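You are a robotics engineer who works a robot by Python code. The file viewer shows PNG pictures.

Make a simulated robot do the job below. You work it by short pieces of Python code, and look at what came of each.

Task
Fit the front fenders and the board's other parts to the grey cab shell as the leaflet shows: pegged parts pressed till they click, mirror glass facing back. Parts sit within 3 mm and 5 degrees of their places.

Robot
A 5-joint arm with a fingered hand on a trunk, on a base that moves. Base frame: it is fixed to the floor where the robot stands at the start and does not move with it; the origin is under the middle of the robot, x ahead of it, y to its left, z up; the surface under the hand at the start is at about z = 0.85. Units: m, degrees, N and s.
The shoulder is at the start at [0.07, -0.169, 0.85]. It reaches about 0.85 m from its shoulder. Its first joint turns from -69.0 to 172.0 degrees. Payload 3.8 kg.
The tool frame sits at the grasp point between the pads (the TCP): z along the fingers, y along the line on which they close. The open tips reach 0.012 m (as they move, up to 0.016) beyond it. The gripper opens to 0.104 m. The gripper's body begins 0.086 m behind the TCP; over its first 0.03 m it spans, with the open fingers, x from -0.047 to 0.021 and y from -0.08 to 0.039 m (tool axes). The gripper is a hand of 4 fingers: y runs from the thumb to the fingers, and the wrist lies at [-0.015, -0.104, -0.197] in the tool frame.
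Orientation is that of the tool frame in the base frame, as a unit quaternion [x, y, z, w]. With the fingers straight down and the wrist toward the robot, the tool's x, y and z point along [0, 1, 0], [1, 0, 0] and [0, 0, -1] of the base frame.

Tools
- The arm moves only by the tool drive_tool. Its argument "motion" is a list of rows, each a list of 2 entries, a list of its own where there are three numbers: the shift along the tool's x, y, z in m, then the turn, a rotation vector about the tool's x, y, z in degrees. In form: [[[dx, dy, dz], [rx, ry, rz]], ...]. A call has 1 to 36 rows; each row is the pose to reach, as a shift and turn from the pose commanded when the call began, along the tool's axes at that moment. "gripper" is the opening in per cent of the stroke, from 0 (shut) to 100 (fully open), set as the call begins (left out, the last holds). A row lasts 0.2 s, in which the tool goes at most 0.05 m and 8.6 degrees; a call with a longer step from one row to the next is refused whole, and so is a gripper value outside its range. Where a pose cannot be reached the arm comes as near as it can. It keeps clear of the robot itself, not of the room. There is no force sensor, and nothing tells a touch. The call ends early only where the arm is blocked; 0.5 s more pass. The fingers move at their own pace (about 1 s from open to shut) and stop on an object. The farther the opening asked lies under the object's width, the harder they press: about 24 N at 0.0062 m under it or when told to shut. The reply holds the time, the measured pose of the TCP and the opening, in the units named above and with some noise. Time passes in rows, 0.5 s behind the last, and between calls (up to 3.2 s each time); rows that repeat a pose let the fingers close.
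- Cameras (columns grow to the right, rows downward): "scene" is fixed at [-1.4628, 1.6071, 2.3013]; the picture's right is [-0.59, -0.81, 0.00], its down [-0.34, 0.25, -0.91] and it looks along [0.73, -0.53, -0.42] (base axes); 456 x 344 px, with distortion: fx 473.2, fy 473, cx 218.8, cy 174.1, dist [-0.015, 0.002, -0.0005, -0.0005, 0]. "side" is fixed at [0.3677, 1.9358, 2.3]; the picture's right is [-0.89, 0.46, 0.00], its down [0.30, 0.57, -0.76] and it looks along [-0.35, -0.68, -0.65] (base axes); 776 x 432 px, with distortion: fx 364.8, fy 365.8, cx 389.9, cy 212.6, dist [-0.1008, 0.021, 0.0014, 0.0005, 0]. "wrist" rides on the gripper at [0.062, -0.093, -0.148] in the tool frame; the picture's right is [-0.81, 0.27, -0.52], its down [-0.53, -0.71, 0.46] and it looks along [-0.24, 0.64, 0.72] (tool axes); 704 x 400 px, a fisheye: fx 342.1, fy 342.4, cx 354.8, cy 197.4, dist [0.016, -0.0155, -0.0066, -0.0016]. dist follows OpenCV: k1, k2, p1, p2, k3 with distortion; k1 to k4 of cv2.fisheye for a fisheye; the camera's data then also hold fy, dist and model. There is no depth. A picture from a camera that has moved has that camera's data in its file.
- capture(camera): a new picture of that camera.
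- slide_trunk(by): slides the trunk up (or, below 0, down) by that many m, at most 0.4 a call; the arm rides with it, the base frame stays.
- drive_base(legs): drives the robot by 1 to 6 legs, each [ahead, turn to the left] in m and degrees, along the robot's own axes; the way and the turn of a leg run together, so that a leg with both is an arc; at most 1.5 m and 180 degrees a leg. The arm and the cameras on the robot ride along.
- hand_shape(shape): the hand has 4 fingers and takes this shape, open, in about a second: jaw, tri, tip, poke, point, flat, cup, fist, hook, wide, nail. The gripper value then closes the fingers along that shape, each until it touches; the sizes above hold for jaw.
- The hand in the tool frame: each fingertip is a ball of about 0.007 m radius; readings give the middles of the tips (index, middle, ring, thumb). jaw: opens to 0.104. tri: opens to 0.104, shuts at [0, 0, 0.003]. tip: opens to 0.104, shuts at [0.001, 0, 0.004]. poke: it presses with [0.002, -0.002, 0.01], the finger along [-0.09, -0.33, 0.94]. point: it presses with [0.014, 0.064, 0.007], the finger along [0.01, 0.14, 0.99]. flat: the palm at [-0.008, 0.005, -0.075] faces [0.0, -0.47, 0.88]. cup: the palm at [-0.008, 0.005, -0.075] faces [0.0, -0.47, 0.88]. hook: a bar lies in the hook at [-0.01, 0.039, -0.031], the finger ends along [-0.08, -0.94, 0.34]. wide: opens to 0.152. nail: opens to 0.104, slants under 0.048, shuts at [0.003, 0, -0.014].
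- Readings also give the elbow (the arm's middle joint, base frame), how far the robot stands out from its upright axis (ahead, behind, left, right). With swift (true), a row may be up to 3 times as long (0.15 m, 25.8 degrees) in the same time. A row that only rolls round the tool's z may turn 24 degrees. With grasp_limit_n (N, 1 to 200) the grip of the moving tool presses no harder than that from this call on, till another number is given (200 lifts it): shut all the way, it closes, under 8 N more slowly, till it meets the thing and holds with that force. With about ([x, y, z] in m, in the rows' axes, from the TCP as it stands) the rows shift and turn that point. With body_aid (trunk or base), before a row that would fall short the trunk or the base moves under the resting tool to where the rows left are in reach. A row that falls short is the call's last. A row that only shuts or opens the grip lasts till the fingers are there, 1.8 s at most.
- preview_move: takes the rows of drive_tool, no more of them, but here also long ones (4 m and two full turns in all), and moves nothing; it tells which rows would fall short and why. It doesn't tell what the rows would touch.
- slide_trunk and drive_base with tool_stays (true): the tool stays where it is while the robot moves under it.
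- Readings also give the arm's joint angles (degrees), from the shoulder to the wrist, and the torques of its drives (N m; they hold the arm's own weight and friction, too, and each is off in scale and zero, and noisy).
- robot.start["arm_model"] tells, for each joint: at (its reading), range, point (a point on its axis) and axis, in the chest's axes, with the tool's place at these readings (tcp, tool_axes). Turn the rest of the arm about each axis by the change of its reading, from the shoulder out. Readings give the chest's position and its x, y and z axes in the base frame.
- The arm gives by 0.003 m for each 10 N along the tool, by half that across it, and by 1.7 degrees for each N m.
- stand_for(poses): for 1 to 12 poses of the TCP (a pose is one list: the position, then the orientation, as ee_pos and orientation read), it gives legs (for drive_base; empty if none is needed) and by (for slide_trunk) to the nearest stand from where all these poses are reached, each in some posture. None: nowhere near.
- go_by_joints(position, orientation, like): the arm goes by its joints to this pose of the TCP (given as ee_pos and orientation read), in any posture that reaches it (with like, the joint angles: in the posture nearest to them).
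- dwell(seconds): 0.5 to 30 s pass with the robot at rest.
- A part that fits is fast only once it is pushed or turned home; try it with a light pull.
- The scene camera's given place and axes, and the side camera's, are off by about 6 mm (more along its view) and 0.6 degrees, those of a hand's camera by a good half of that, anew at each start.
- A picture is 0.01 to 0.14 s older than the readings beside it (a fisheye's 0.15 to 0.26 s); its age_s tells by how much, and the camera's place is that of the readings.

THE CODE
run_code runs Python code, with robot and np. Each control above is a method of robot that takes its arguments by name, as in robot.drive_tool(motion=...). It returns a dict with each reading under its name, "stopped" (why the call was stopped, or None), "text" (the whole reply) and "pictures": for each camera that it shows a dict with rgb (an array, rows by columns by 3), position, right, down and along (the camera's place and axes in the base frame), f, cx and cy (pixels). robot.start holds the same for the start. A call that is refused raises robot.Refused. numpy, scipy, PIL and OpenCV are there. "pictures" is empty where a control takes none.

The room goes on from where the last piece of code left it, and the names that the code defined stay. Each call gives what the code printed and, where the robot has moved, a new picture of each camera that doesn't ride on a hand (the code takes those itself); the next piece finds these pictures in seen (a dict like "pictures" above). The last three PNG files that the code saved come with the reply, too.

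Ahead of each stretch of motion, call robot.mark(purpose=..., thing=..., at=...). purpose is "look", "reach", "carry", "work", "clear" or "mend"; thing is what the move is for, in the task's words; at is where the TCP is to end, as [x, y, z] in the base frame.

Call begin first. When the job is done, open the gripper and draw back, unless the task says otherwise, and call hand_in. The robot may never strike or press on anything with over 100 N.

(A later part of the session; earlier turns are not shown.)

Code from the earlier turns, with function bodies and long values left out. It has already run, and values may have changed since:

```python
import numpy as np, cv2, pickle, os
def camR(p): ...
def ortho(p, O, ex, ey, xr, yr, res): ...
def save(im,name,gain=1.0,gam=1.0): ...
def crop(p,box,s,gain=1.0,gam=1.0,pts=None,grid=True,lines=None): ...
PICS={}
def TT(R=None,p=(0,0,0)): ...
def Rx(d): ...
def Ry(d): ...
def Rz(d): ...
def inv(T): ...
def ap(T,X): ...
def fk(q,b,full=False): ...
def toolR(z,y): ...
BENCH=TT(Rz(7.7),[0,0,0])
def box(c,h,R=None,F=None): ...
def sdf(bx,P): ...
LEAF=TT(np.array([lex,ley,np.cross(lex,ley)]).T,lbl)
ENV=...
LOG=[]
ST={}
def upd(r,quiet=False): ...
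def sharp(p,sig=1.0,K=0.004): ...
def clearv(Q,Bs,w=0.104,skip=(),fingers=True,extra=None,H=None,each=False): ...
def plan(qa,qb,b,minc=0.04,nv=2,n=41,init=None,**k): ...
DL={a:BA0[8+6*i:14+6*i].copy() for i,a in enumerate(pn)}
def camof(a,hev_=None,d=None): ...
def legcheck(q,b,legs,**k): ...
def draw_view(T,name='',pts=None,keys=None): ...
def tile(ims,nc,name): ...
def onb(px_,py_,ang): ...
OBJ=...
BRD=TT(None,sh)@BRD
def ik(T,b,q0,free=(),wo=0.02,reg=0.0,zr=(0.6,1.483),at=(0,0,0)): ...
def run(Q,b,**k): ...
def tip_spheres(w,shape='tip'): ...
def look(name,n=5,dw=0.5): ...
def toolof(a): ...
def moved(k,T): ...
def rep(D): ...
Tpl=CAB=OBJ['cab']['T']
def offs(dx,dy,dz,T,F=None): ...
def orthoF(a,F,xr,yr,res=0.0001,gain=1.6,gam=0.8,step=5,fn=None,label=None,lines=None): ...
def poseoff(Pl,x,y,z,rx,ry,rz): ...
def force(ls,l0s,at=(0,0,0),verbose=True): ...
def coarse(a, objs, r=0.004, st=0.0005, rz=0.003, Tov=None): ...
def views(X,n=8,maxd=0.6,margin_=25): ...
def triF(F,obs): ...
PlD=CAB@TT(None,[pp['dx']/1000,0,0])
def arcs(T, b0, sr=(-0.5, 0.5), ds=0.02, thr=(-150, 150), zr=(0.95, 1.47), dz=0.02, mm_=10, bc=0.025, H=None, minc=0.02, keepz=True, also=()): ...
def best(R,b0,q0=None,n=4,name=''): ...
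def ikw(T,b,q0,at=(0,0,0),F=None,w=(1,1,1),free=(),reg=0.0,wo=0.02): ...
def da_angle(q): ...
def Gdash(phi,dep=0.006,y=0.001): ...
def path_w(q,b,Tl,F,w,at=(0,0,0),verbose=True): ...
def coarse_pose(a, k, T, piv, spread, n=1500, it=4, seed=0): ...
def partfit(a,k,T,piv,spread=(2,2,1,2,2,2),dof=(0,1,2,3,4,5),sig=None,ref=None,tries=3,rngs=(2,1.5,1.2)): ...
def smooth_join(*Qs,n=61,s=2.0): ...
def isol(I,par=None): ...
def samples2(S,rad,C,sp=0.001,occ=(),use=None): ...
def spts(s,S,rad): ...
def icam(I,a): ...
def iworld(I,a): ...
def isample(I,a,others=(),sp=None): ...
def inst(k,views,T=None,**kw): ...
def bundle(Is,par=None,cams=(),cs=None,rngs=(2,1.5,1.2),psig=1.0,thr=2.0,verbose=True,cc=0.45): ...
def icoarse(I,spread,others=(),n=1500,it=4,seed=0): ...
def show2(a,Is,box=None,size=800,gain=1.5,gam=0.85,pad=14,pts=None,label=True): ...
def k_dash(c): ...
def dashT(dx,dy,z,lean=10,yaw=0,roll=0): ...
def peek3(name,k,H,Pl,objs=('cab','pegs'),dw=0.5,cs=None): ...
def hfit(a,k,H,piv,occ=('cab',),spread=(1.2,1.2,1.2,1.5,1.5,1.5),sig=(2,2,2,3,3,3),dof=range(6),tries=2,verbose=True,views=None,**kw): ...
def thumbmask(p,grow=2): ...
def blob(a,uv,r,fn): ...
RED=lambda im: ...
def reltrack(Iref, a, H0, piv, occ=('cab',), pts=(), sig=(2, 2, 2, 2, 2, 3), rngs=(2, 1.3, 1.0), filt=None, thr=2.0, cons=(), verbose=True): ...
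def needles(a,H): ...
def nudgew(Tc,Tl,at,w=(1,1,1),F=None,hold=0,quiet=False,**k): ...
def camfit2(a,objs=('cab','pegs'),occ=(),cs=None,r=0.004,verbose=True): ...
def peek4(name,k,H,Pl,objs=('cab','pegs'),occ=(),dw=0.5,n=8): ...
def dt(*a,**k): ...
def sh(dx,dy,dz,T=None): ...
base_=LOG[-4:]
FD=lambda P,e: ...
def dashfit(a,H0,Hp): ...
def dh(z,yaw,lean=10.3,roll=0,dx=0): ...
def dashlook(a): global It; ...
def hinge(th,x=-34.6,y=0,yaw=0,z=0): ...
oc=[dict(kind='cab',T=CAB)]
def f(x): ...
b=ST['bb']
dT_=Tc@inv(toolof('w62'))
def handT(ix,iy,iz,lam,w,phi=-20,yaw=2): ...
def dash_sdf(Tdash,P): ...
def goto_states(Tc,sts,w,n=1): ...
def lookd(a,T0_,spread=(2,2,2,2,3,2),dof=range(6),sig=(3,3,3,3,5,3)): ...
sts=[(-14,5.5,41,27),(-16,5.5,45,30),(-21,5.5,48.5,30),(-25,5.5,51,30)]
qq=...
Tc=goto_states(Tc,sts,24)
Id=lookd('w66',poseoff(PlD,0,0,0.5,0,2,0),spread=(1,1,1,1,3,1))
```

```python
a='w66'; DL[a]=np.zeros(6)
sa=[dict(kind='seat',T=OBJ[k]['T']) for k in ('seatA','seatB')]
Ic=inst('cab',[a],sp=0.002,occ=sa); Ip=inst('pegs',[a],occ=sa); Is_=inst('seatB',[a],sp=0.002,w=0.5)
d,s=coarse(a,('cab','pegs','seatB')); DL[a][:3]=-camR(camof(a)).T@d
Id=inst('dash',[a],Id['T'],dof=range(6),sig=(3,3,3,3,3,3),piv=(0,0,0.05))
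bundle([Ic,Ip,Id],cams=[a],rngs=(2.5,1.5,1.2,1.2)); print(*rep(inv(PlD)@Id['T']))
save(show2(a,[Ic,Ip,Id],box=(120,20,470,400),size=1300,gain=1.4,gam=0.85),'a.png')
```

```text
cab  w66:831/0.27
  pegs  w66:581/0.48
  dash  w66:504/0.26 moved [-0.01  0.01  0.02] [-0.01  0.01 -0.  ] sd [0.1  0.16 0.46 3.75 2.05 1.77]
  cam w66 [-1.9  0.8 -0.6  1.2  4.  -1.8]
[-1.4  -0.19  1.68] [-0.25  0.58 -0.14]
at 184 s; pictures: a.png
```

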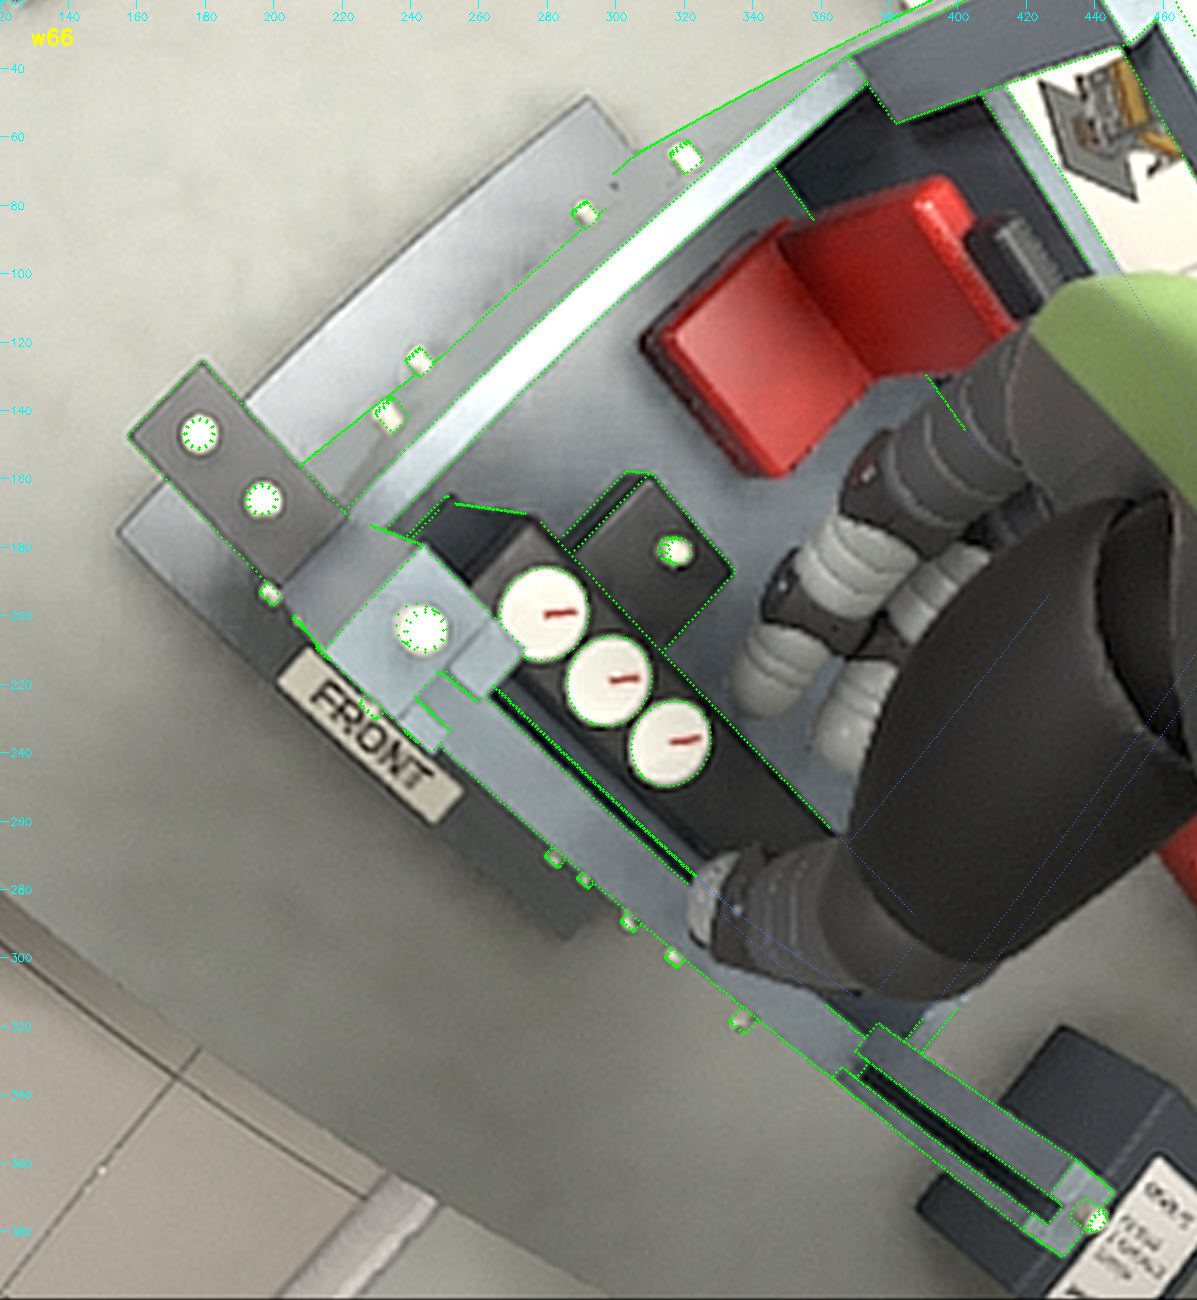

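```python
dT_=Tc@inv(toolof('w66'))
robot.mark(purpose='work',thing='dashboard',at=handT(-45,8,61,10,24)[0][:3,3].tolist())
Tc=goto_states(Tc,[(-25,5,59,26),(-27,6,68,20),(-36,7.5,70,14),(-45,8.5,68,10),(-45,8.5,65,10)],24); base_=LOG[-1:]
Tc=goto_states(Tc,[(-45,8.5,62.5,10),(-45,8.5,60,10)],24)
Id=lookd('w67',poseoff(PlD,-1,0,1,0,0.5,0),spread=(1,1,1,0.5,1,0.5)); print(*rep(inv(PlD)@Id['T']))
```

```text
end q [ 10.5  16.  112.6 -92.4 -16.3] mm 0.00 deg [-3.91  0.13 -0.52]
nudge t 185.4 None w 0.0239 tq [9.78 3.93 7.16 0.66 0.02] []
end q [ 10.1  15.9 112.  -91.4 -16.2] mm 0.00 deg [-3.79  0.12 -0.5 ]
nudge t 186.3 None w 0.0258 tq [6.51 3.24 5.94 0.16 0.13] []
cam w67 coarse 0.72 [-1.6  1.9 -0.3  2.2  1.4  0.3] [895, 404]
tips [[-44.3, 9.6, 63.3], [-42.7, -5.5, 68.7], [-80.8, 1.2, 72.5]]
t 186.8 hand pushes (cab axes) [-1.   0.8 -5.1] res [-0.5   0.4   0.25  0.05  0.05]
dash score 146 [-44.48  -0.36  -0.07] [-0.33 -0.58 -0.36]
[-0.14 -0.36 -0.07] [-0.33 -0.58 -0.36]
at 187 s; pictures: scene, side, a.png
```

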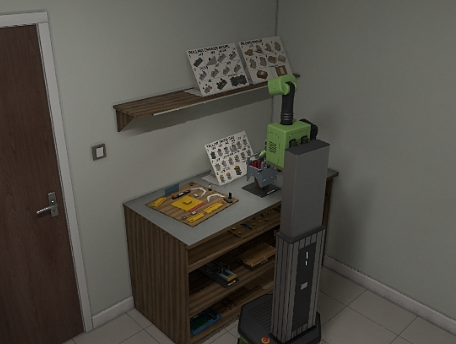

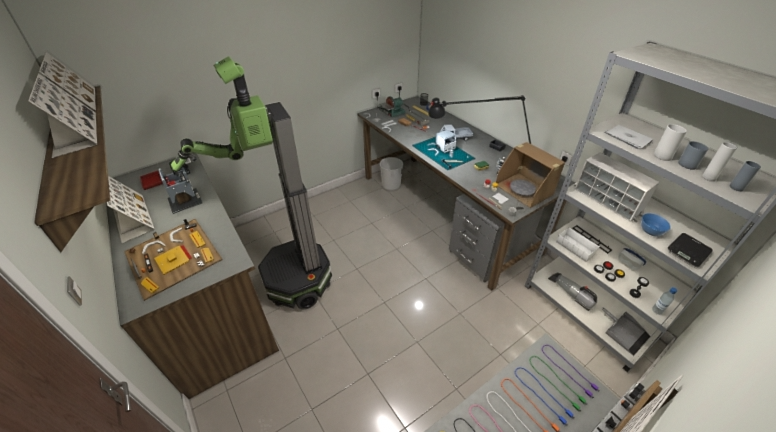

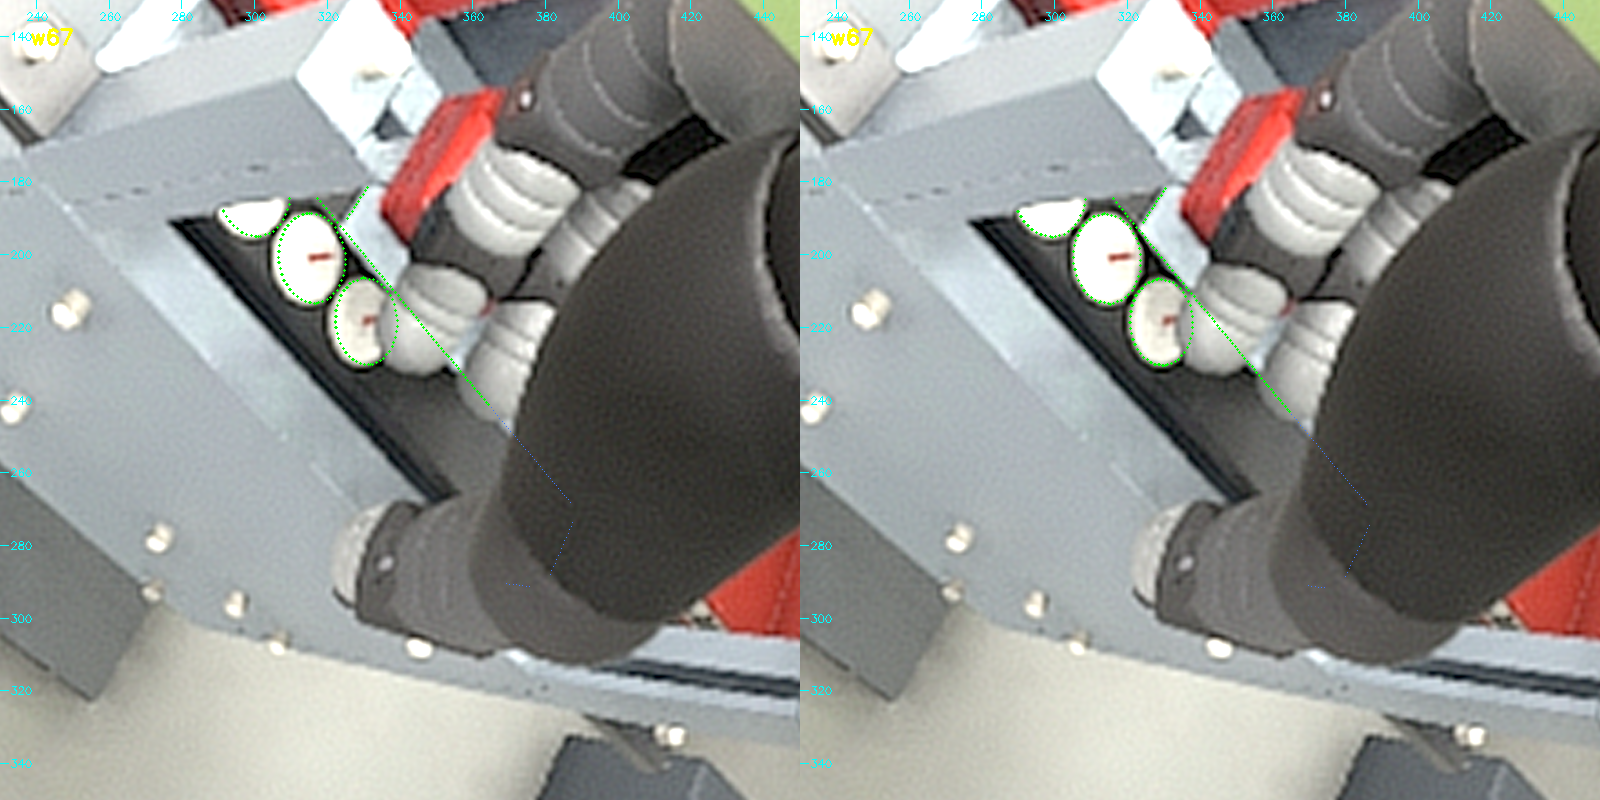

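```python
Tc=goto_states(Tc,[(-45,8.5,56,10),(-45,8.5,52,10),(-45,8.5,49,10)],24)
Id=lookd('w68',poseoff(PlD,-0.5,0,0,0,0,0),spread=(1,1,1,0.5,1,0.5)); print(*rep(inv(PlD)@Id['T'])); print(PICS['w68']['tips'])
```

```text
end q [  9.3  15.8 110.7 -89.3 -16. ] mm 0.00 deg [-3.54  0.11 -0.47]
nudge t 187.9 None w 0.0246 tq [-2.02 -0.17 -0.11 -2.27  0.17] []
cam w68 coarse 0.71 [-1.1  0.2  0.2  0.7  0.6 -2.4] [897, 380]
tips [[-44.0, 10.8, 62.6], [-39.7, -5.0, 67.2], [-77.8, 1.6, 70.2]]
t 188.4 hand pushes (cab axes) [ -4.9   4.3 -22. ] res [-0.52 -0.39  0.26  0.07 -0.08]
dash score 149 [-43.81  -0.71  -0.76] [-0.31 -0.85 -0.39]
[ 0.53 -0.71 -0.76] [-0.31 -0.85 -0.39]
[[ 0.0085  0.0148  0.0024]
 [-0.0081  0.0181  0.0041]
 [-0.0252 -0.0069 -0.0552]
 [-0.0004 -0.0199  0.0036]]
at 188 s; pictures: scene, side, a.png
```

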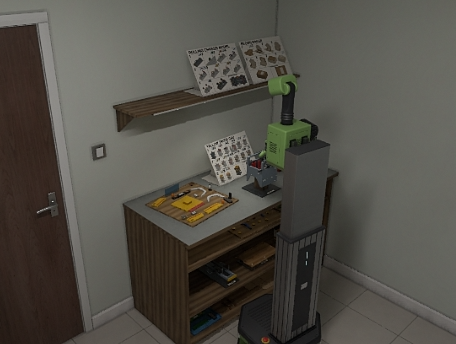

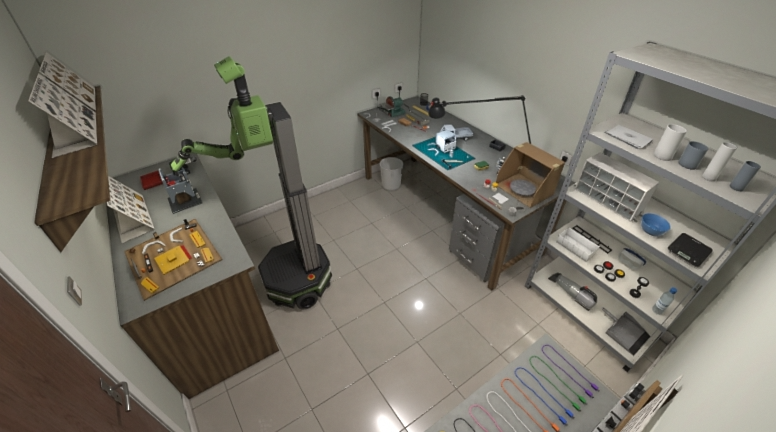

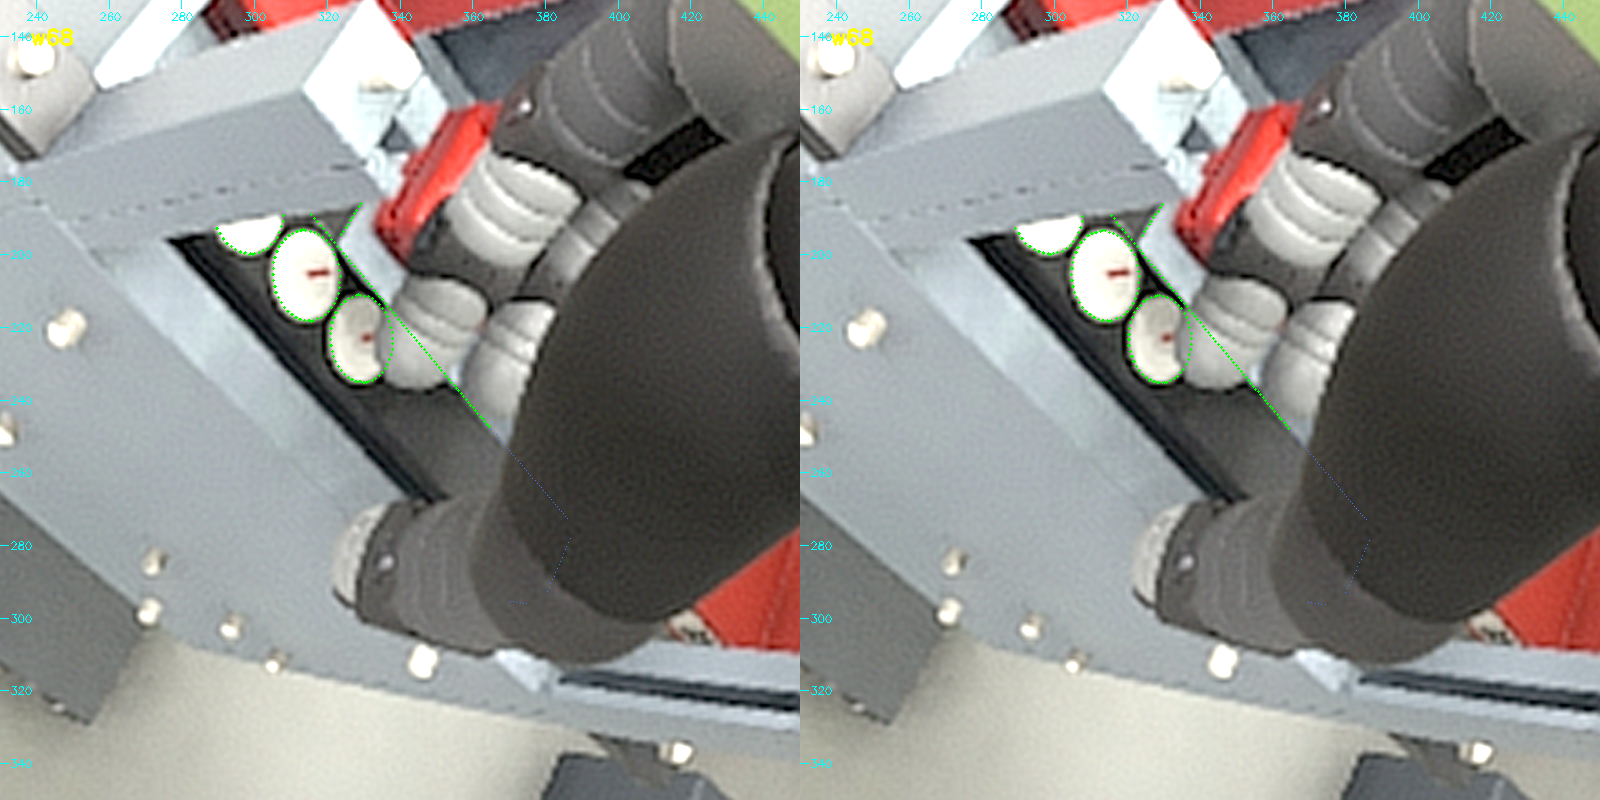

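```python
moved('dash',offs(-0.0004,0,0,PlD))
X=onb(388,46,0)[:3,3]+[0,0,0.008]; print(X, ap(inv(BENCH),X))
vs=views(X,12,maxd=0.8,margin_=12); print([(round(d,3),a) for d,a,u in vs])
ims=[]
for d,a,u in vs[:8]:
    r=int(0.03/d*342); im=crop(sharp(camof(a)),(int(u[0])-r,int(u[1])-r,int(u[0])+r,int(u[1])+r),225/r,1.5,0.8); cv2.putText(im,a,(30,40),0,0.7,(255,255,0),2); ims.append(im); print(a,(ap(inv(BRD),camof(a)['position'])-ap(inv(BRD),X)).round(3))
tile(ims,4,'a.png')
```

```text
[ 0.8266 -0.4221  0.8646] [ 0.7626 -0.5291  0.8646]
[(np.float64(0.4), 'w39'), (np.float64(0.401), 'w44'), (np.float64(0.401), 'w37'), (np.float64(0.401), 'w32'), (np.float64(0.402), 'w43'), (np.float64(0.402), 'w45'), (np.float64(0.402), 'w38'), (np.float64(0.402), 'w35'), (np.float64(0.403), 'w46'), (np.float64(0.404), 'w36'), (np.float64(0.405), 'w30'), (np.float64(0.405), 'w63')]
w39 [-0.016  0.206  0.343]
w44 [-0.016  0.206  0.343]
w37 [-0.017  0.207  0.344]
w32 [-0.019  0.206  0.344]
w43 [-0.015  0.207  0.344]
w45 [-0.013  0.206  0.345]
w38 [-0.015  0.207  0.344]
w35 [-0.016  0.204  0.346]
at 188 s; pictures: a.png
```

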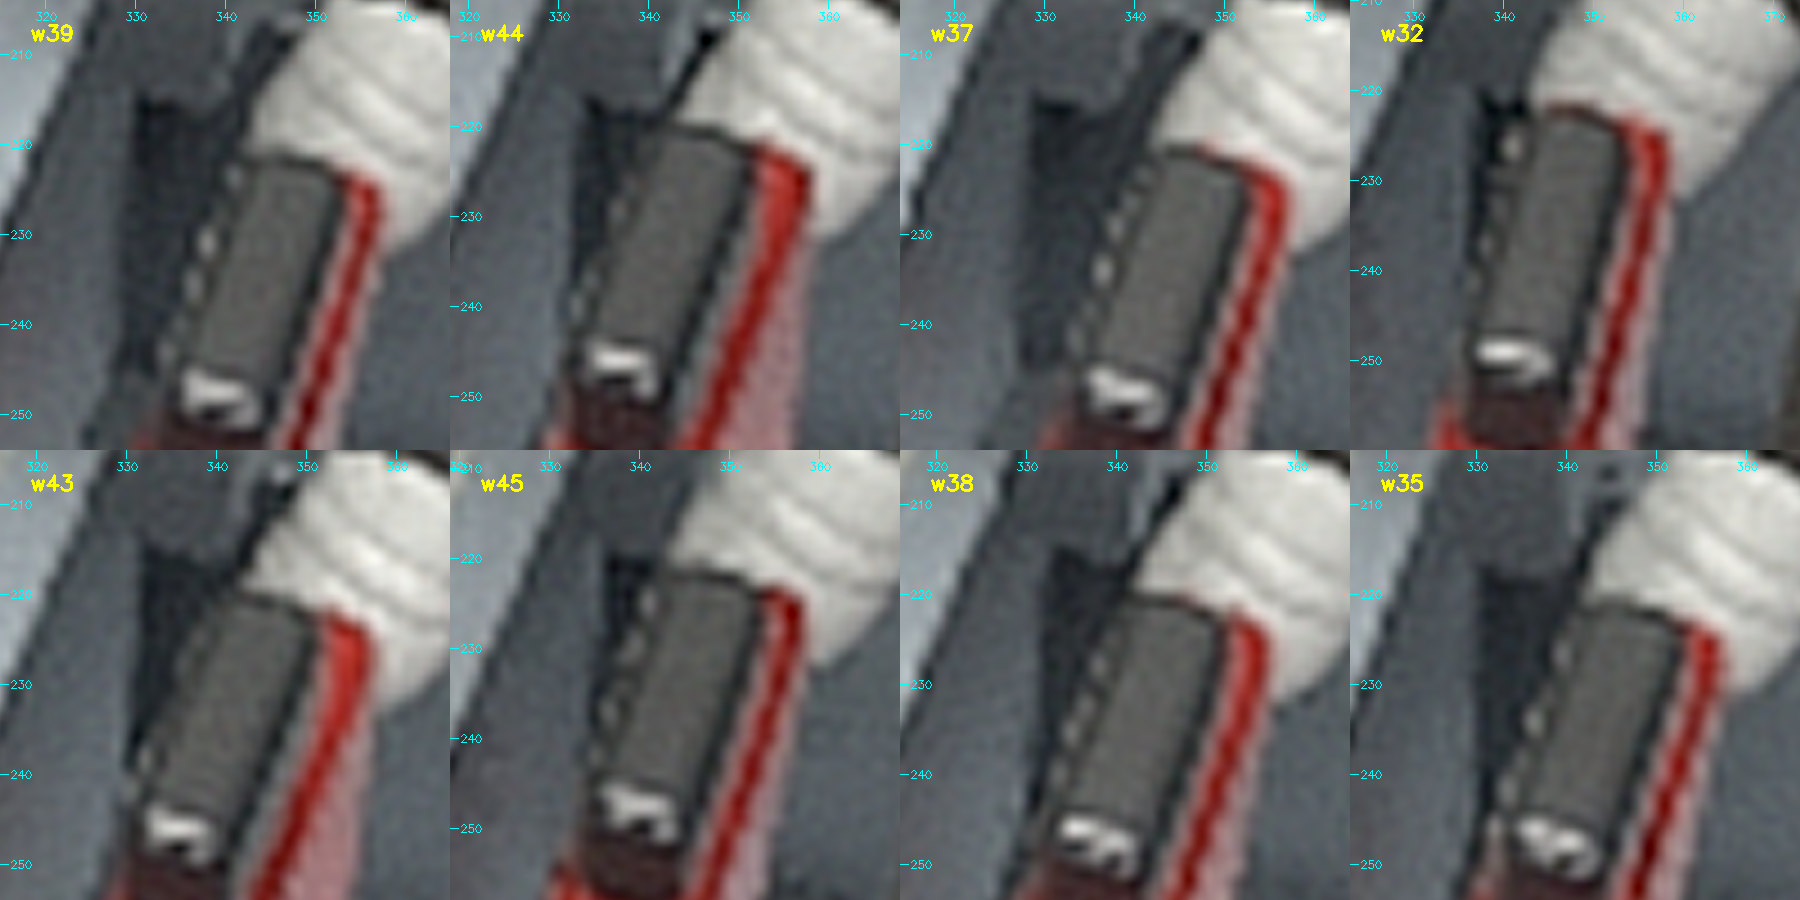

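```python
def bp(x,y,z=0): return ap(BRD,np.array([x,y,z])/1000)
X=bp(388,46,8); print(X, ap(inv(BENCH),X))
vs=views(X,12,maxd=0.8,margin_=12); print([(round(d,3),a) for d,a,u in vs])
ims=[]
for d,a,u in vs[:8]:
    r=int(0.03/d*342); im=crop(sharp(camof(a)),(int(u[0])-r,int(u[1])-r,int(u[0])+r,int(u[1])+r),225/r,1.5,0.8); cv2.putText(im,a,(30,40),0,0.7,(255,255,0),2); ims.append(im); print(a,(ap(inv(BRD),camof(a)['position'])-ap(inv(BRD),X)).round(3))
tile(ims,4,'a.png')
save(orthoF('w11',BRD@TT(None,[0,0,0.006]),(-10,430),(-10,440),0.0004,gain=1.2,gam=0.9,step=25),'b.png')
```

```text
[1.0473 0.0845 0.8646] [ 1.0491 -0.0566  0.8646]
[(np.float64(0.486), 'w9'), (np.float64(0.511), 'w13'), (np.float64(0.511), 'w14'), (np.float64(0.533), 'w15'), (np.float64(0.534), 'w26'), (np.float64(0.541), 'w12'), (np.float64(0.657), 'w2'), (np.float64(0.714), 'w0')]
w9 [-0.239 -0.123  0.404]
w13 [-0.107  0.452  0.213]
w14 [-0.107  0.452  0.214]
w15 [-0.101  0.456  0.257]
w26 [-0.099  0.477  0.218]
w12 [-0.12   0.463  0.252]
w2 [-0.302 -0.207  0.545]
w0 [-0.586 -0.018  0.407]
at 188 s; pictures: a.png, b.png
```

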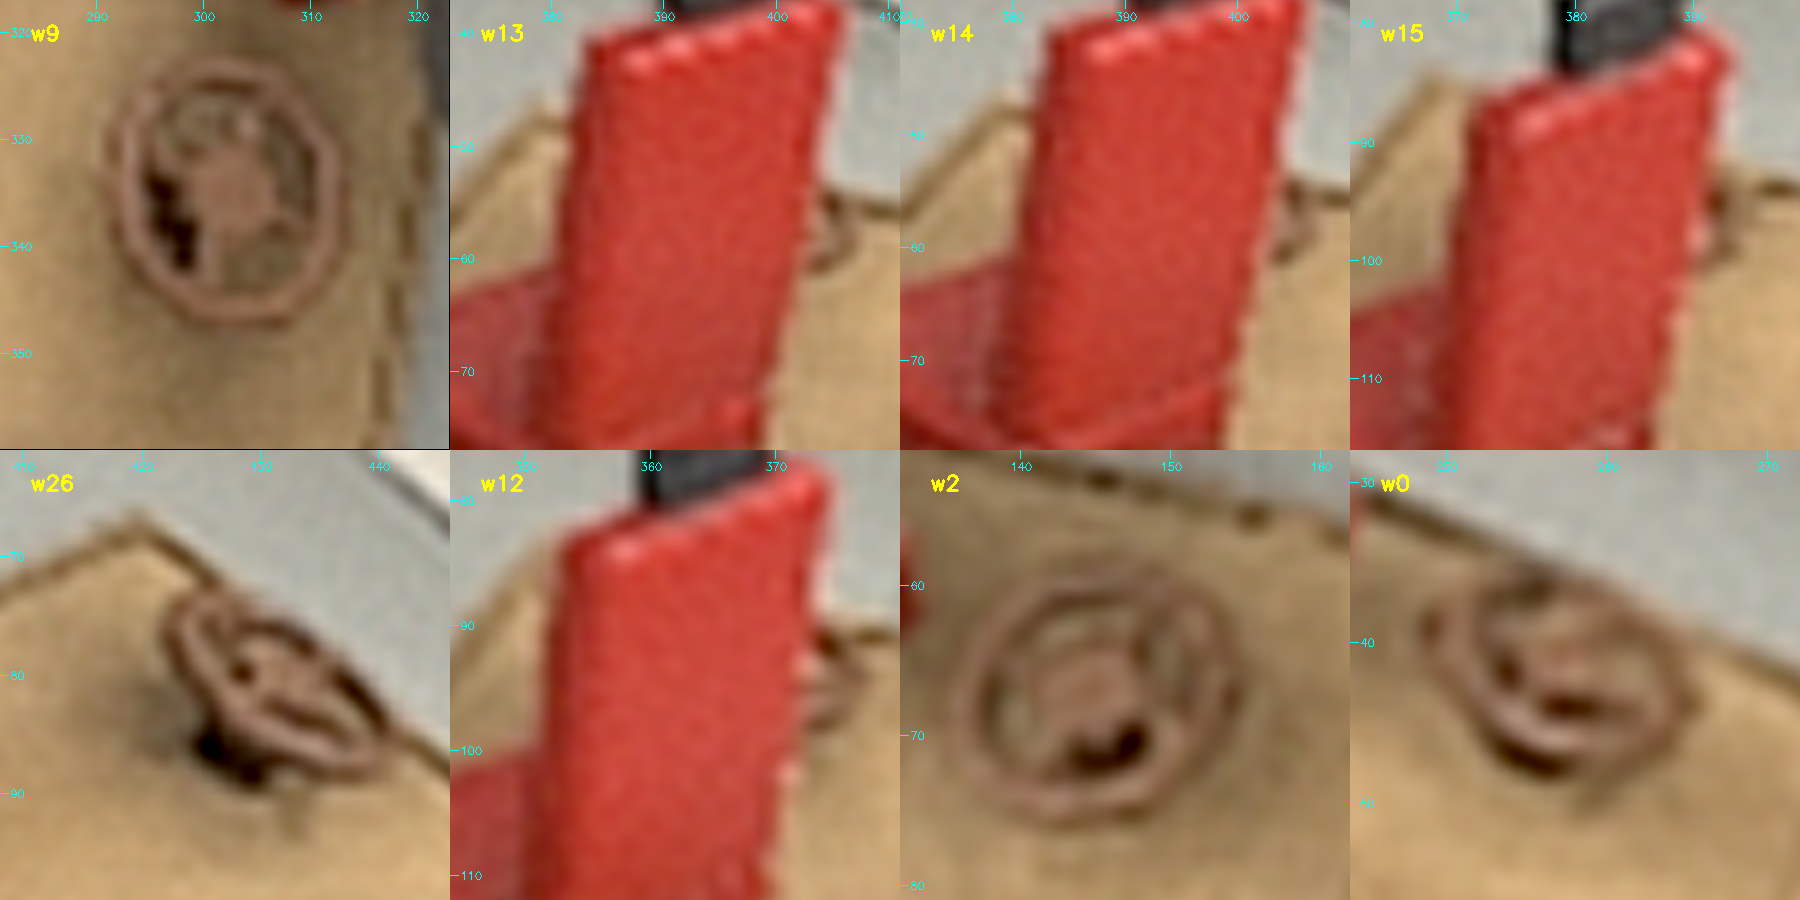

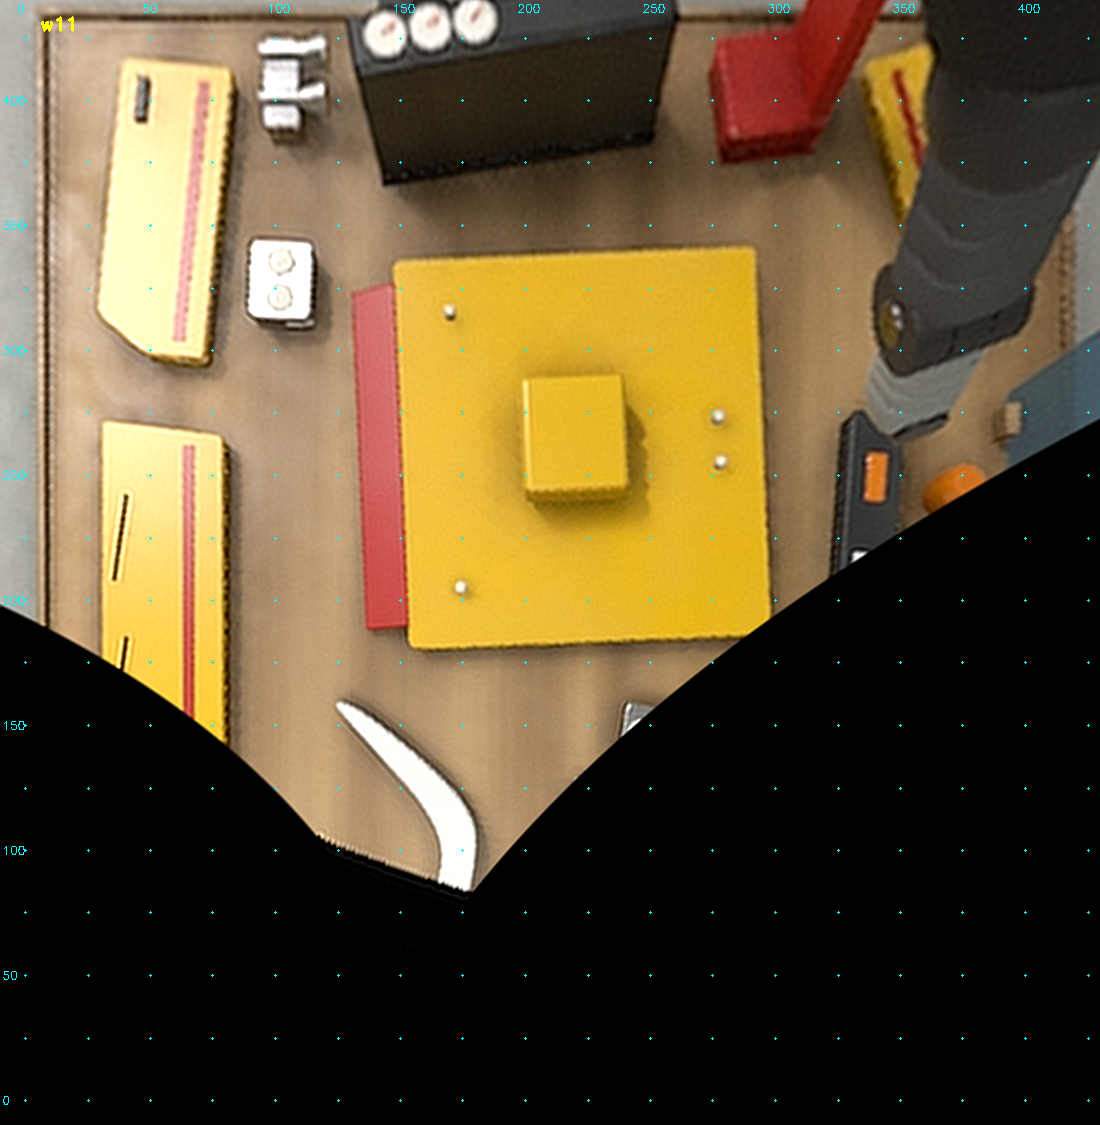

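```python
Pw=triF(BRD,[('w9',(302.5,334.5)),('w26',(431.5,80)),('w2',(144.7,67)),('w0',(257,41))])
Fw=BRD@TT(None,Pw/1000)
ims=[orthoF(a,Fw,(-24,24),(-24,24),0.0001,gain=1.8,gam=0.9,step=10) for a in ('w9','w2','w26')]
# leaflet step 4, many frames stacked
def stack(pics,F,xr,yr,res):
    ims=[ortho(camof(a),F[:3,3],F[:3,0],F[:3,1],np.array(xr)/1000,np.array(yr)/1000,res) for a in pics]; ref=ims[0].mean(2).astype(np.float32); out=[]
    for im in ims:
        W=np.eye(2,3,dtype=np.float32); (dx,dy),_=cv2.phaseCorrelate(ref,im.mean(2).astype(np.float32)); W[:,2]=dx,dy
        try: cc,W=cv2.findTransformECC(ref,im.mean(2).astype(np.float32),W,cv2.MOTION_AFFINE,(3,100,1e-6),None,5)
        except Exception as e: continue
        if cc>0.95: out.append(cv2.warpAffine(im,W,(im.shape[1],im.shape[0]),flags=cv2.INTER_CUBIC|cv2.WARP_INVERSE_MAP,borderMode=cv2.BORDER_REPLICATE))
    print(len(out)); return np.mean(out,0)
S4=stack(['w%d'%i for i in range(49,29,-1)],LEAF,(212,285),(205,275),0.0001)
from scipy.signal import fftconvolve
def wiener(im,sig,K):
    h,w=im.shape[:2]; pad=int(4*sig); P=np.pad(im,((pad,pad),(pad,pad),(0,0)),mode='reflect'); fy=np.fft.fftfreq(P.shape[0])[:,None]; fx=np.fft.fftfreq(P.shape[1])[None]; Hh=np.exp(-2*np.pi**2*sig**2*(fx**2+fy**2))
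    return np.stack([np.fft.ifft2(np.fft.fft2(P[...,c])*Hh*(1+K)/(Hh**2+K)).real for c in range(3)],-1)[pad:-pad,pad:-pad]
ims.append(np.clip(wiener(S4,10,0.001)*1.25,0,255).astype(np.uint8))
tile(ims,2,'a.png')
```

```text
[383.   49.1  14.4] [ 0.  -0.2 -0.   0.2  0.  -0.1  0.3  0. ]
20
at 188 s; pictures: a.png
```

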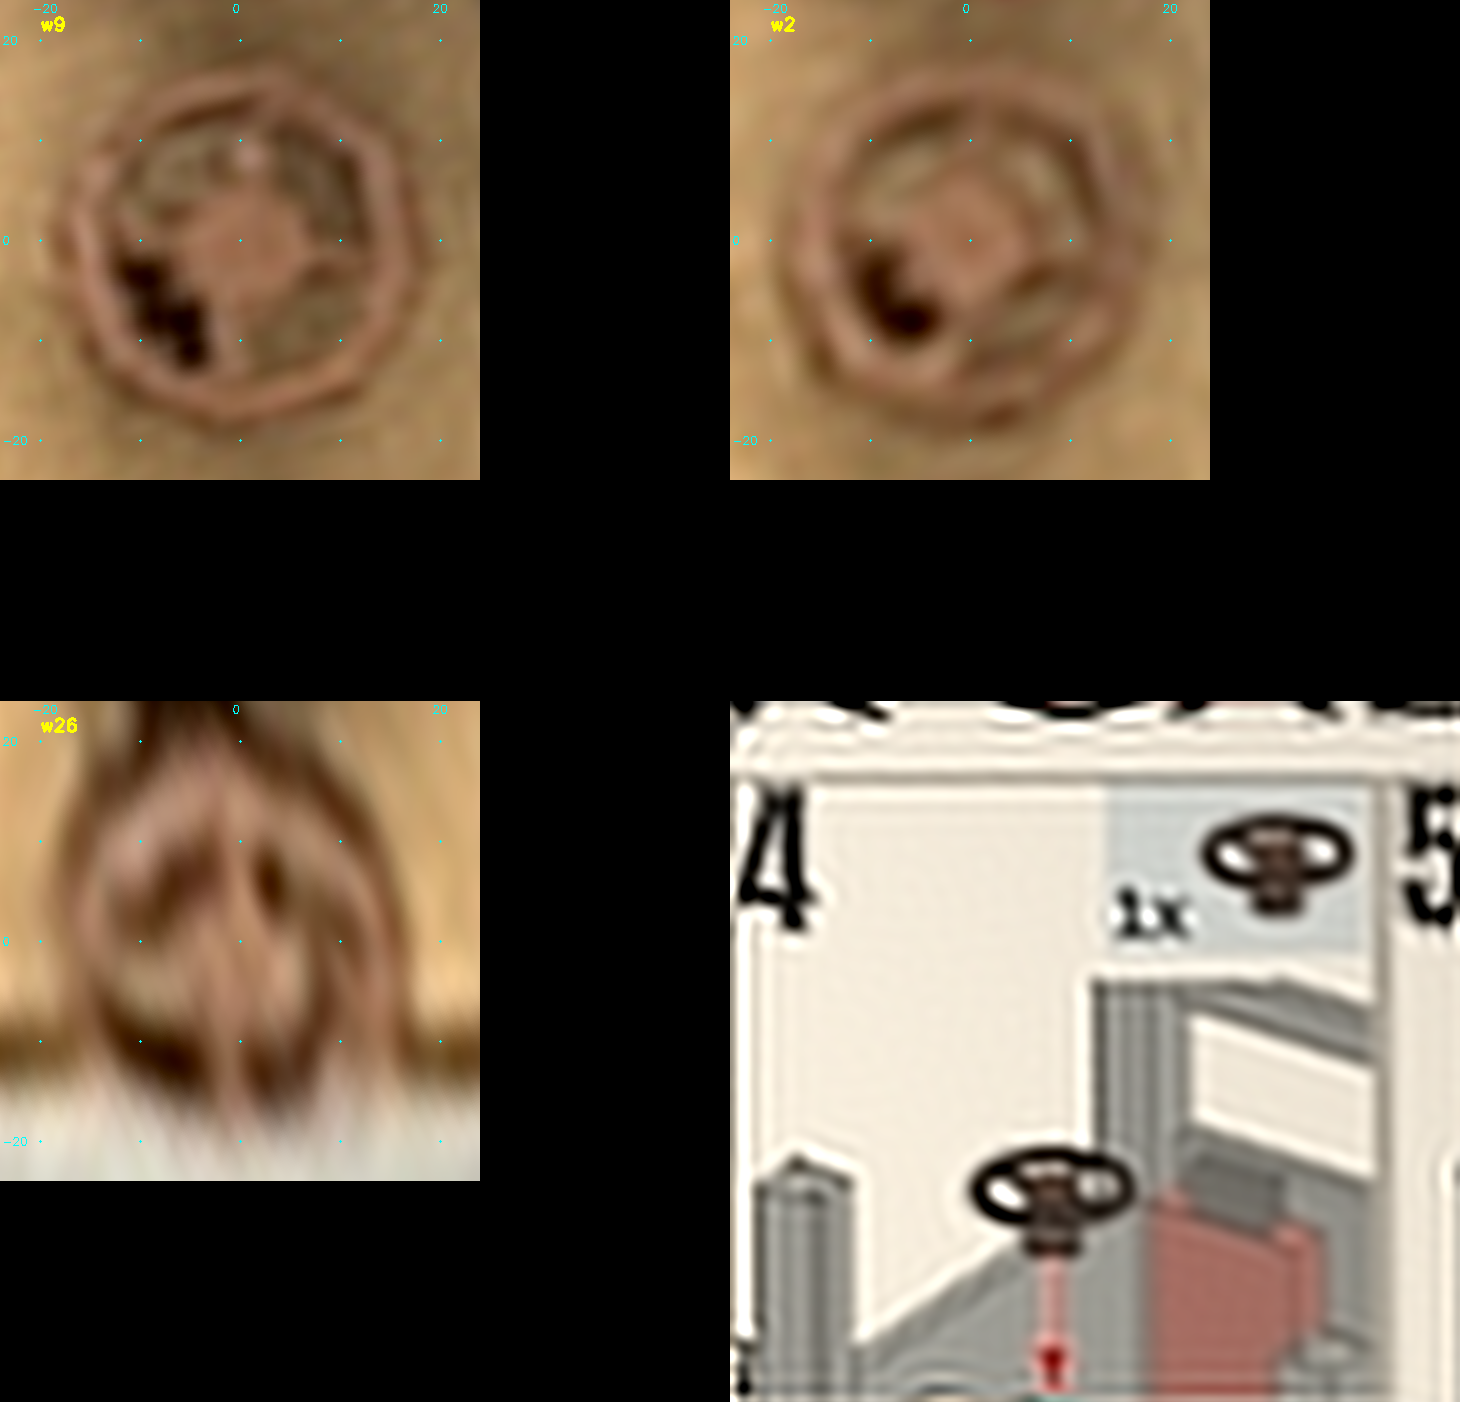

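```python
ENV['dash']=box([0,0,0.0274],[0.0097,0.056,0.0274],F=OBJ['dash']['T']); ENV['dashk']=box([0.0196,0.032,0.0404],[0.01,0.0114,0.0053],F=OBJ['dash']['T'])
b0=ST['bb'].copy(); b0[3]=ST['b'][3]
def down(P,hd,lean=0,phi=0): return TT(Rz(hd)@Ry(lean)@Rx(phi)@toolR([0,0,-1],[1,0,0]),P)@TT(None,[0,0,-0.0035])
Pw_=bp(383,49.1,12.6); Pc_=ap(OBJ['dash']['T'],[0.0234,0.032,0.0457+0.0126])
H33=tip_spheres(0.045,'tri')
for hd in range(-45,76,15):
    R=arcs(down(Pw_,hd),b0,sr=(-0.2,0.3),thr=(-90,130),H=H33,minc=0.001,mm_=6); best(R,b0,None,1,'pick hd %d'%hd)
for hd in range(-120,121,15):
    R=arcs(down(Pc_,hd),np.r_[b0[:2],25,1.15],sr=(-0.4,0.2),thr=(-90,90),H=H33,minc=0.001,mm_=6); best(R,np.r_[b0[:2],25,1.15],None,1,'place hd %d'%hd)
```

```text
pick hd -45 none
pick hd -30 none
pick hd -15 none
pick hd 0 none
pick hd 15 none
pick hd 30 none
pick hd 45 none
pick hd 60 none
pick hd 75 none
place hd -120 none
place hd -105 none
place hd -90 none
place hd -75 none
place hd -60 none
place hd -45 none
place hd -30 none
place hd -15 none
place hd 0 none
place hd 15 none
place hd 30 none
place hd 45 none
place hd 60 none
place hd 75 none
place hd 90 none
place hd 105 none
place hd 120 none
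at 188 s; pictures: none, as the robot has not moved
```

```python
def handclear(T,H,lim=0.02,skip=()):
    P=ap(T,H[:,:3]); return {k:round(float((sdf(v,P)-H[:,3]).min()*1000),1) for k,v in ENV.items() if k not in skip and (sdf(v,P)-H[:,3]).min()<lim}
for hd in range(-45,76,15):
    R=arcs(down(Pw_,hd),b0,sr=(-0.2,0.3),thr=(-90,130),mm_=6); best(R,b0,None,1,'pick hd %d'%hd)
b1=np.r_[b0[:2],25,1.15]
for hd in range(-120,121,15):
    R=arcs(down(Pc_,hd),b1,sr=(-0.4,0.2),thr=(-90,90),mm_=6); best(R,b1,None,1,'place hd %d'%hd); print('      ',handclear(down(Pc_,hd),tip_spheres(0.036,'tri'),0.012))
```

```text
pick hd -45 c4.06 q [ 44.  53.  35. -80.  72.] b [ 0.195  0.012 65.983  1.21 ] leg [ 0.02  65.015] m 23
pick hd -30 c3.40 q [ 38.  44.  33. -62.  65.] b [ 0.212  0.021 59.648  1.31 ] leg [ 0.04 58.68] m 21
pick hd -15 c3.15 q [ 42.  36.  36. -56.  47.] b [ 0.214  0.019 51.505  1.31 ] leg [ 0.04  50.536] m 24
pick hd 0 c3.13 q [ 52.  24.  34. -54.  24.] b [ 0.216  0.015 38.58   1.27 ] leg [ 0.04  37.611] m 22
pick hd 15 c6.38 q [103. 101.  27. -79. -22.] b [ 0.179  0.001 99.03   0.97 ] leg [ 0.    98.062] m 15
pick hd 30 c6.48 q [112.  95.  23. -80. -39.] b [ 0.179  0.001 93.235  0.99 ] leg [ 0.    92.267] m 11
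pick hd 45 c5.49 q [-60.  99.  26.  47. 124.] b [ 0.179  0.001 74.371  1.13 ] leg [ 0.    73.403] m 6
pick hd 60 none
pick hd 75 none
place hd -120 c5.46 q [  45.   41.   26. -104.  129.] b [ 0.003 -0.128 47.723  1.47 ] leg [-0.22  22.723] m 11
       {'c_front': 9.3, 'c_sideL': 10.1, 'c_fpL': 1.4, 'dash': -3.0, 'dashk': 9.0}
place hd -105 c5.39 q [  41.   43.   30. -100.  120.] b [-0.022 -0.159 52.186  1.47 ] leg [-0.26  27.186] m 15
       {'c_sideL': 6.9, 'c_fpL': 1.5, 'dash': -3.0, 'dashk': 9.0}
place hd -90 c5.18 q [ 37.  45.  33. -95. 110.] b [-0.047 -0.191 55.831  1.47 ] leg [-0.3   30.831] m 20
       {'c_sideL': 5.2, 'c_fpL': 7.3, 'dash': -2.8, 'dashk': 10.8}
place hd -75 c4.78 q [   6.   37.   96. -109.   97.] b [ 0.125 -0.026 28.564  1.47 ] leg [-0.06   3.564] m 6
       {'c_sideL': 5.1, 'dash': 1.8, 'dashk': 11.5}
place hd -60 c3.44 q [  -3.   37.  109. -102.   85.] b [ 0.179  0.001 22.13   1.47 ] leg [ 0.   -2.87] m 13
       {'c_sideL': 6.7, 'c_fpL': 6.6, 'dash': -1.3, 'dashk': 10.4}
place hd -45 c2.79 q [ -3.  34. 111. -92.  69.] b [ 0.179  0.001 18.008  1.47 ] leg [ 0.    -6.992] m 23
       {'c_sideL': 9.9, 'c_fpL': -0.6, 'dash': -3.2, 'dashk': 8.5}
place hd -30 c2.75 q [  7.  23. 113. -91.  41.] b [0.179 0.001 7.525 1.43 ] leg [  0.    -17.475] m 24
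       {'c_front': 11.8, 'c_fpL': -5.2, 'dash': -3.2, 'dashk': 7.7}
place hd -15 c2.08 q [ 68.  29.  62. -97.  18.] b [-0.091 -0.129 26.341  1.15 ] leg [-0.3    1.341] m 18
       {'c_front': 8.6, 'c_fpL': 0.7, 'dash': -3.2, 'dashk': 8.8}
place hd 0 c2.95 q [ 90.  27.  34. -87.  -0.] b [-0.126 -0.148 27.297  1.07 ] leg [-0.34   2.297] m 22
       {'c_front': 6.9, 'c_fpL': 8.9, 'dash': -3.2, 'dashk': 9.9}
place hd 15 c2.86 q [-51. 128. 115. -21. 123.] b [0.179 0.001 9.673 1.37 ] leg [  0.    -15.327] m 15
       {'c_front': 6.8, 'dash': -3.2, 'dashk': 9.9}
place hd 30 c2.36 q [-46. 125. 111.  -6. 109.] b [0.179 0.001 9.219 1.35 ] leg [  0.    -15.781] m 20
       {'c_front': 8.5, 'dash': -3.2, 'dashk': 8.9}
place hd 45 c2.06 q [-44. 124. 106.   9.  97.] b [0.179 0.001 9.023 1.33 ] leg [  0.    -15.977] m 22
       {'c_front': 11.6, 'c_sideL': 8.6, 'dash': -3.2, 'dashk': 7.7}
place hd 60 c1.60 q [-26. 139.  97.  42. 100.] b [0.179 0.001 4.314 1.15 ] leg [  0.    -20.686] m 8
       {'c_sideL': 5.5, 'dash': -3.2, 'dashk': 8.4}
place hd 75 c1.40 q [-28. 137.  91.  54.  88.] b [0.179 0.001 6.684 1.15 ] leg [  0.    -18.316] m 10
       {'c_sideL': 4.1, 'dash': -1.6, 'dashk': 10.3}
place hd 90 c1.35 q [-31. 137.  85.  65.  76.] b [0.179 0.001 8.779 1.15 ] leg [  0.    -16.221] m 10
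       {'c_sideL': 4.3, 'dash': 3.2, 'dashk': 11.5}
place hd 105 c1.46 q [-35. 139.  79.  76.  64.] b [ 0.179  0.001 10.243  1.15 ] leg [  0.    -14.757] m 8
       {'c_sideL': 4.3, 'c_fpL': 11.0, 'dash': -2.2, 'dashk': 11.1}
place hd 120 c1.67 q [-48. 133.  48.  97.  54.] b [ 0.071 -0.051 27.132  1.15 ] leg [-0.12   2.132] m 14
       {'c_sideL': 3.7, 'c_fpL': 2.1, 'dash': -3.0, 'dashk': 9.0}
at 188 s; pictures: none, as the robot has not moved
```

```python
Tw=down(Pw_,4.7)
R=arcs(Tw,b0,sr=(0,0.06),ds=0.005,thr=(0,90),mm_=6,dz=0.01); r_=best(R,b0,None,4,'pick')
qg,bg,leg=r_[:5],r_[5:9],r_[9:]
for h in (0.03,0.05): print(h,ikw(TT(None,[0,0,h])@Tw,bg,qg))
Tr=[dT_@handT(*s,24)[0] for s in ((-45,8.5,66,10),(-42,6,100,10),(-36,3,135,8),(-30,0,160,5))]
q0=ik(Tc,ST['bb'],ST['q'])[0]; Qr=path_w(q0,ST['bb'],Tr,CAB,(1,1,1)); H24=tip_spheres(0.024,'tri')
print(clearv(smooth_join(Qr[1:]),b0,H=H24,each=True)); print(legcheck(Qr[-1],b0,[leg.tolist()],H=H24))
bh=np.r_[bg[:3],b0[3]]; qp=ikw(TT(None,[0,0,0.04])@Tw,bg,qg)[0]
Q,Ts=plan(Qr[-1],qp,bh,0.05,H=H33); print(clearv(Q,bh,H=H33,each=True),Ts[-1][:3,3])
print(clearv([qp]*8,np.linspace(bh,bg,8),H=H33,each=True))
save(draw_view(Ts[-1],pts=[Pw_,bp(340,104),bp(218,127),bp(238,18),bp(251,144)],keys=['board']),'a.png')
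```

```text
pick c3.28 q [ 58.  18.  35. -58.  16.] b [ 0.217  0.013 33.093  1.23 ] leg [ 0.04  32.125] m 23
pick c3.31 q [ 57.  18.  33. -56.  16.] b [ 0.217  0.013 33.356  1.24 ] leg [ 0.04  32.388] m 21
pick c3.34 q [ 58.  18.  37. -60.  16.] b [ 0.217  0.013 32.873  1.22 ] leg [ 0.04  31.905] m 25
pick c3.38 q [ 59.  19.  33. -58.  16.] b [ 0.212  0.012 33.442  1.22 ] leg [ 0.035 32.474] m 21
0.03 (array([ 57.6715,  18.4645,  40.4223, -63.5524,  15.891 ]), array([ 0.2166,  0.013 , 33.0933,  1.23  ]), np.float64(0.00013907850153848557), array([-0.2668, -0.0075, -0.1781]))
0.05 (array([ 58.3124,  18.6859,  43.1555, -66.9204,  15.6086]), array([ 0.2166,  0.013 , 33.0933,  1.23  ]), np.float64(0.00019163153511527294), array([-0.371 , -0.0085, -0.2475]))
end q [  19.7   18.2  119.6 -104.7  -15.6] mm 0.00 deg [-5.76  1.04 -3.53]
{'c_floor': 0.0586, 'c_front': 0.0132, 'c_sideL': 0.0497, 'c_fpL': 0.0134, 'c_brkL': 0.0551, 'c_sideR': 0.0575, 'c_fpR': 0.0386, 'seatBb': 0.0559, 'dash': 0.0038, 'dashk': 0.0169}
({'c_rear': 0.0482, 'c_rpL': 0.0424, 'c_fpL': 0.0569}, 0.029, array([ 0.2166,  0.013 , 33.0933,  1.4402]))
{} [1.0416 0.0862 1.1229]
{'bench': 0.0525, 'board': 0.0375, 'parts': 0.0349}
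at 188 s; pictures: a.png
```

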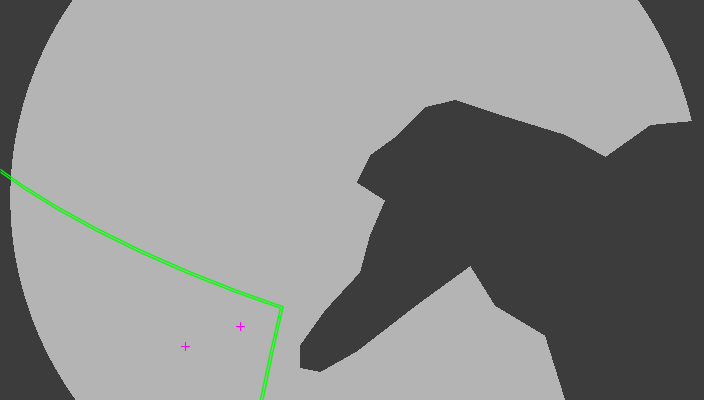

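```python
robot.mark(purpose='clear',thing='dashboard',at=Tr[-1][:3,3].tolist())
Qr_=smooth_join(Qr); r=run(Qr_,ST['bb'],dp=0.035,gripper=46)
p=look('w69',n=8); camfit2('w69',('cab','pegs'),occ=('seatA','seatB','dash'))
Id=inst('dash',['w69'],dof=range(6),occ=oc,sig=(2,2,2,2,2,2)); bundle([Id]); print(*rep(inv(PlD)@Id['T']))
a1=show2('w69',[Id,inst('cab',['w69'])],box=(130,90,400,360),size=900)
robot.mark(purpose='reach',thing='steering wheel',at=Tw[:3,3].tolist())
upd(robot.drive_base(legs=[[0.04,32.1]]))
p=look('w70',n=10); save(a1,'a.png'); save(crop(sharp(camof('w70')),(0,0,704,400),2,1.2,0.9),'b.png')
```

```text
rows 5 t 190.4 q [  19.6   18.1  119.9 -104.9  -15.8] z 1.4401 w 0.0479 tq [9.95 4.94 6.55 0.89 0.07] err [-2.6  0.3  0.5] [-0.  -0.1  0.1]
cam w69 coarse 0.70 [-0.5  0.1  0.4  0.8 -0.3 -2. ] [1179, 411]
  dash  w69:343/0.16 moved [ 0.73 -0.12  0.73] [-0.37 -1.17 -0.19] sd [0.57 0.45 0.73 6.39 8.78 2.79]
[ 0.33 -0.12  0.73] [-0.37 -1.17 -0.19]
t 193.0 stop None tcp [0.8042, 0.0318, 1.1422] q [  19.6   18.2  120.  -104.9  -15.7] b [ 0.2149  0.0093 33.0719  1.4395] w 0.0479 tq [10.26  3.39  6.26  0.87  0.1 ]
at 194 s; pictures: scene, side, a.png, b.png
```

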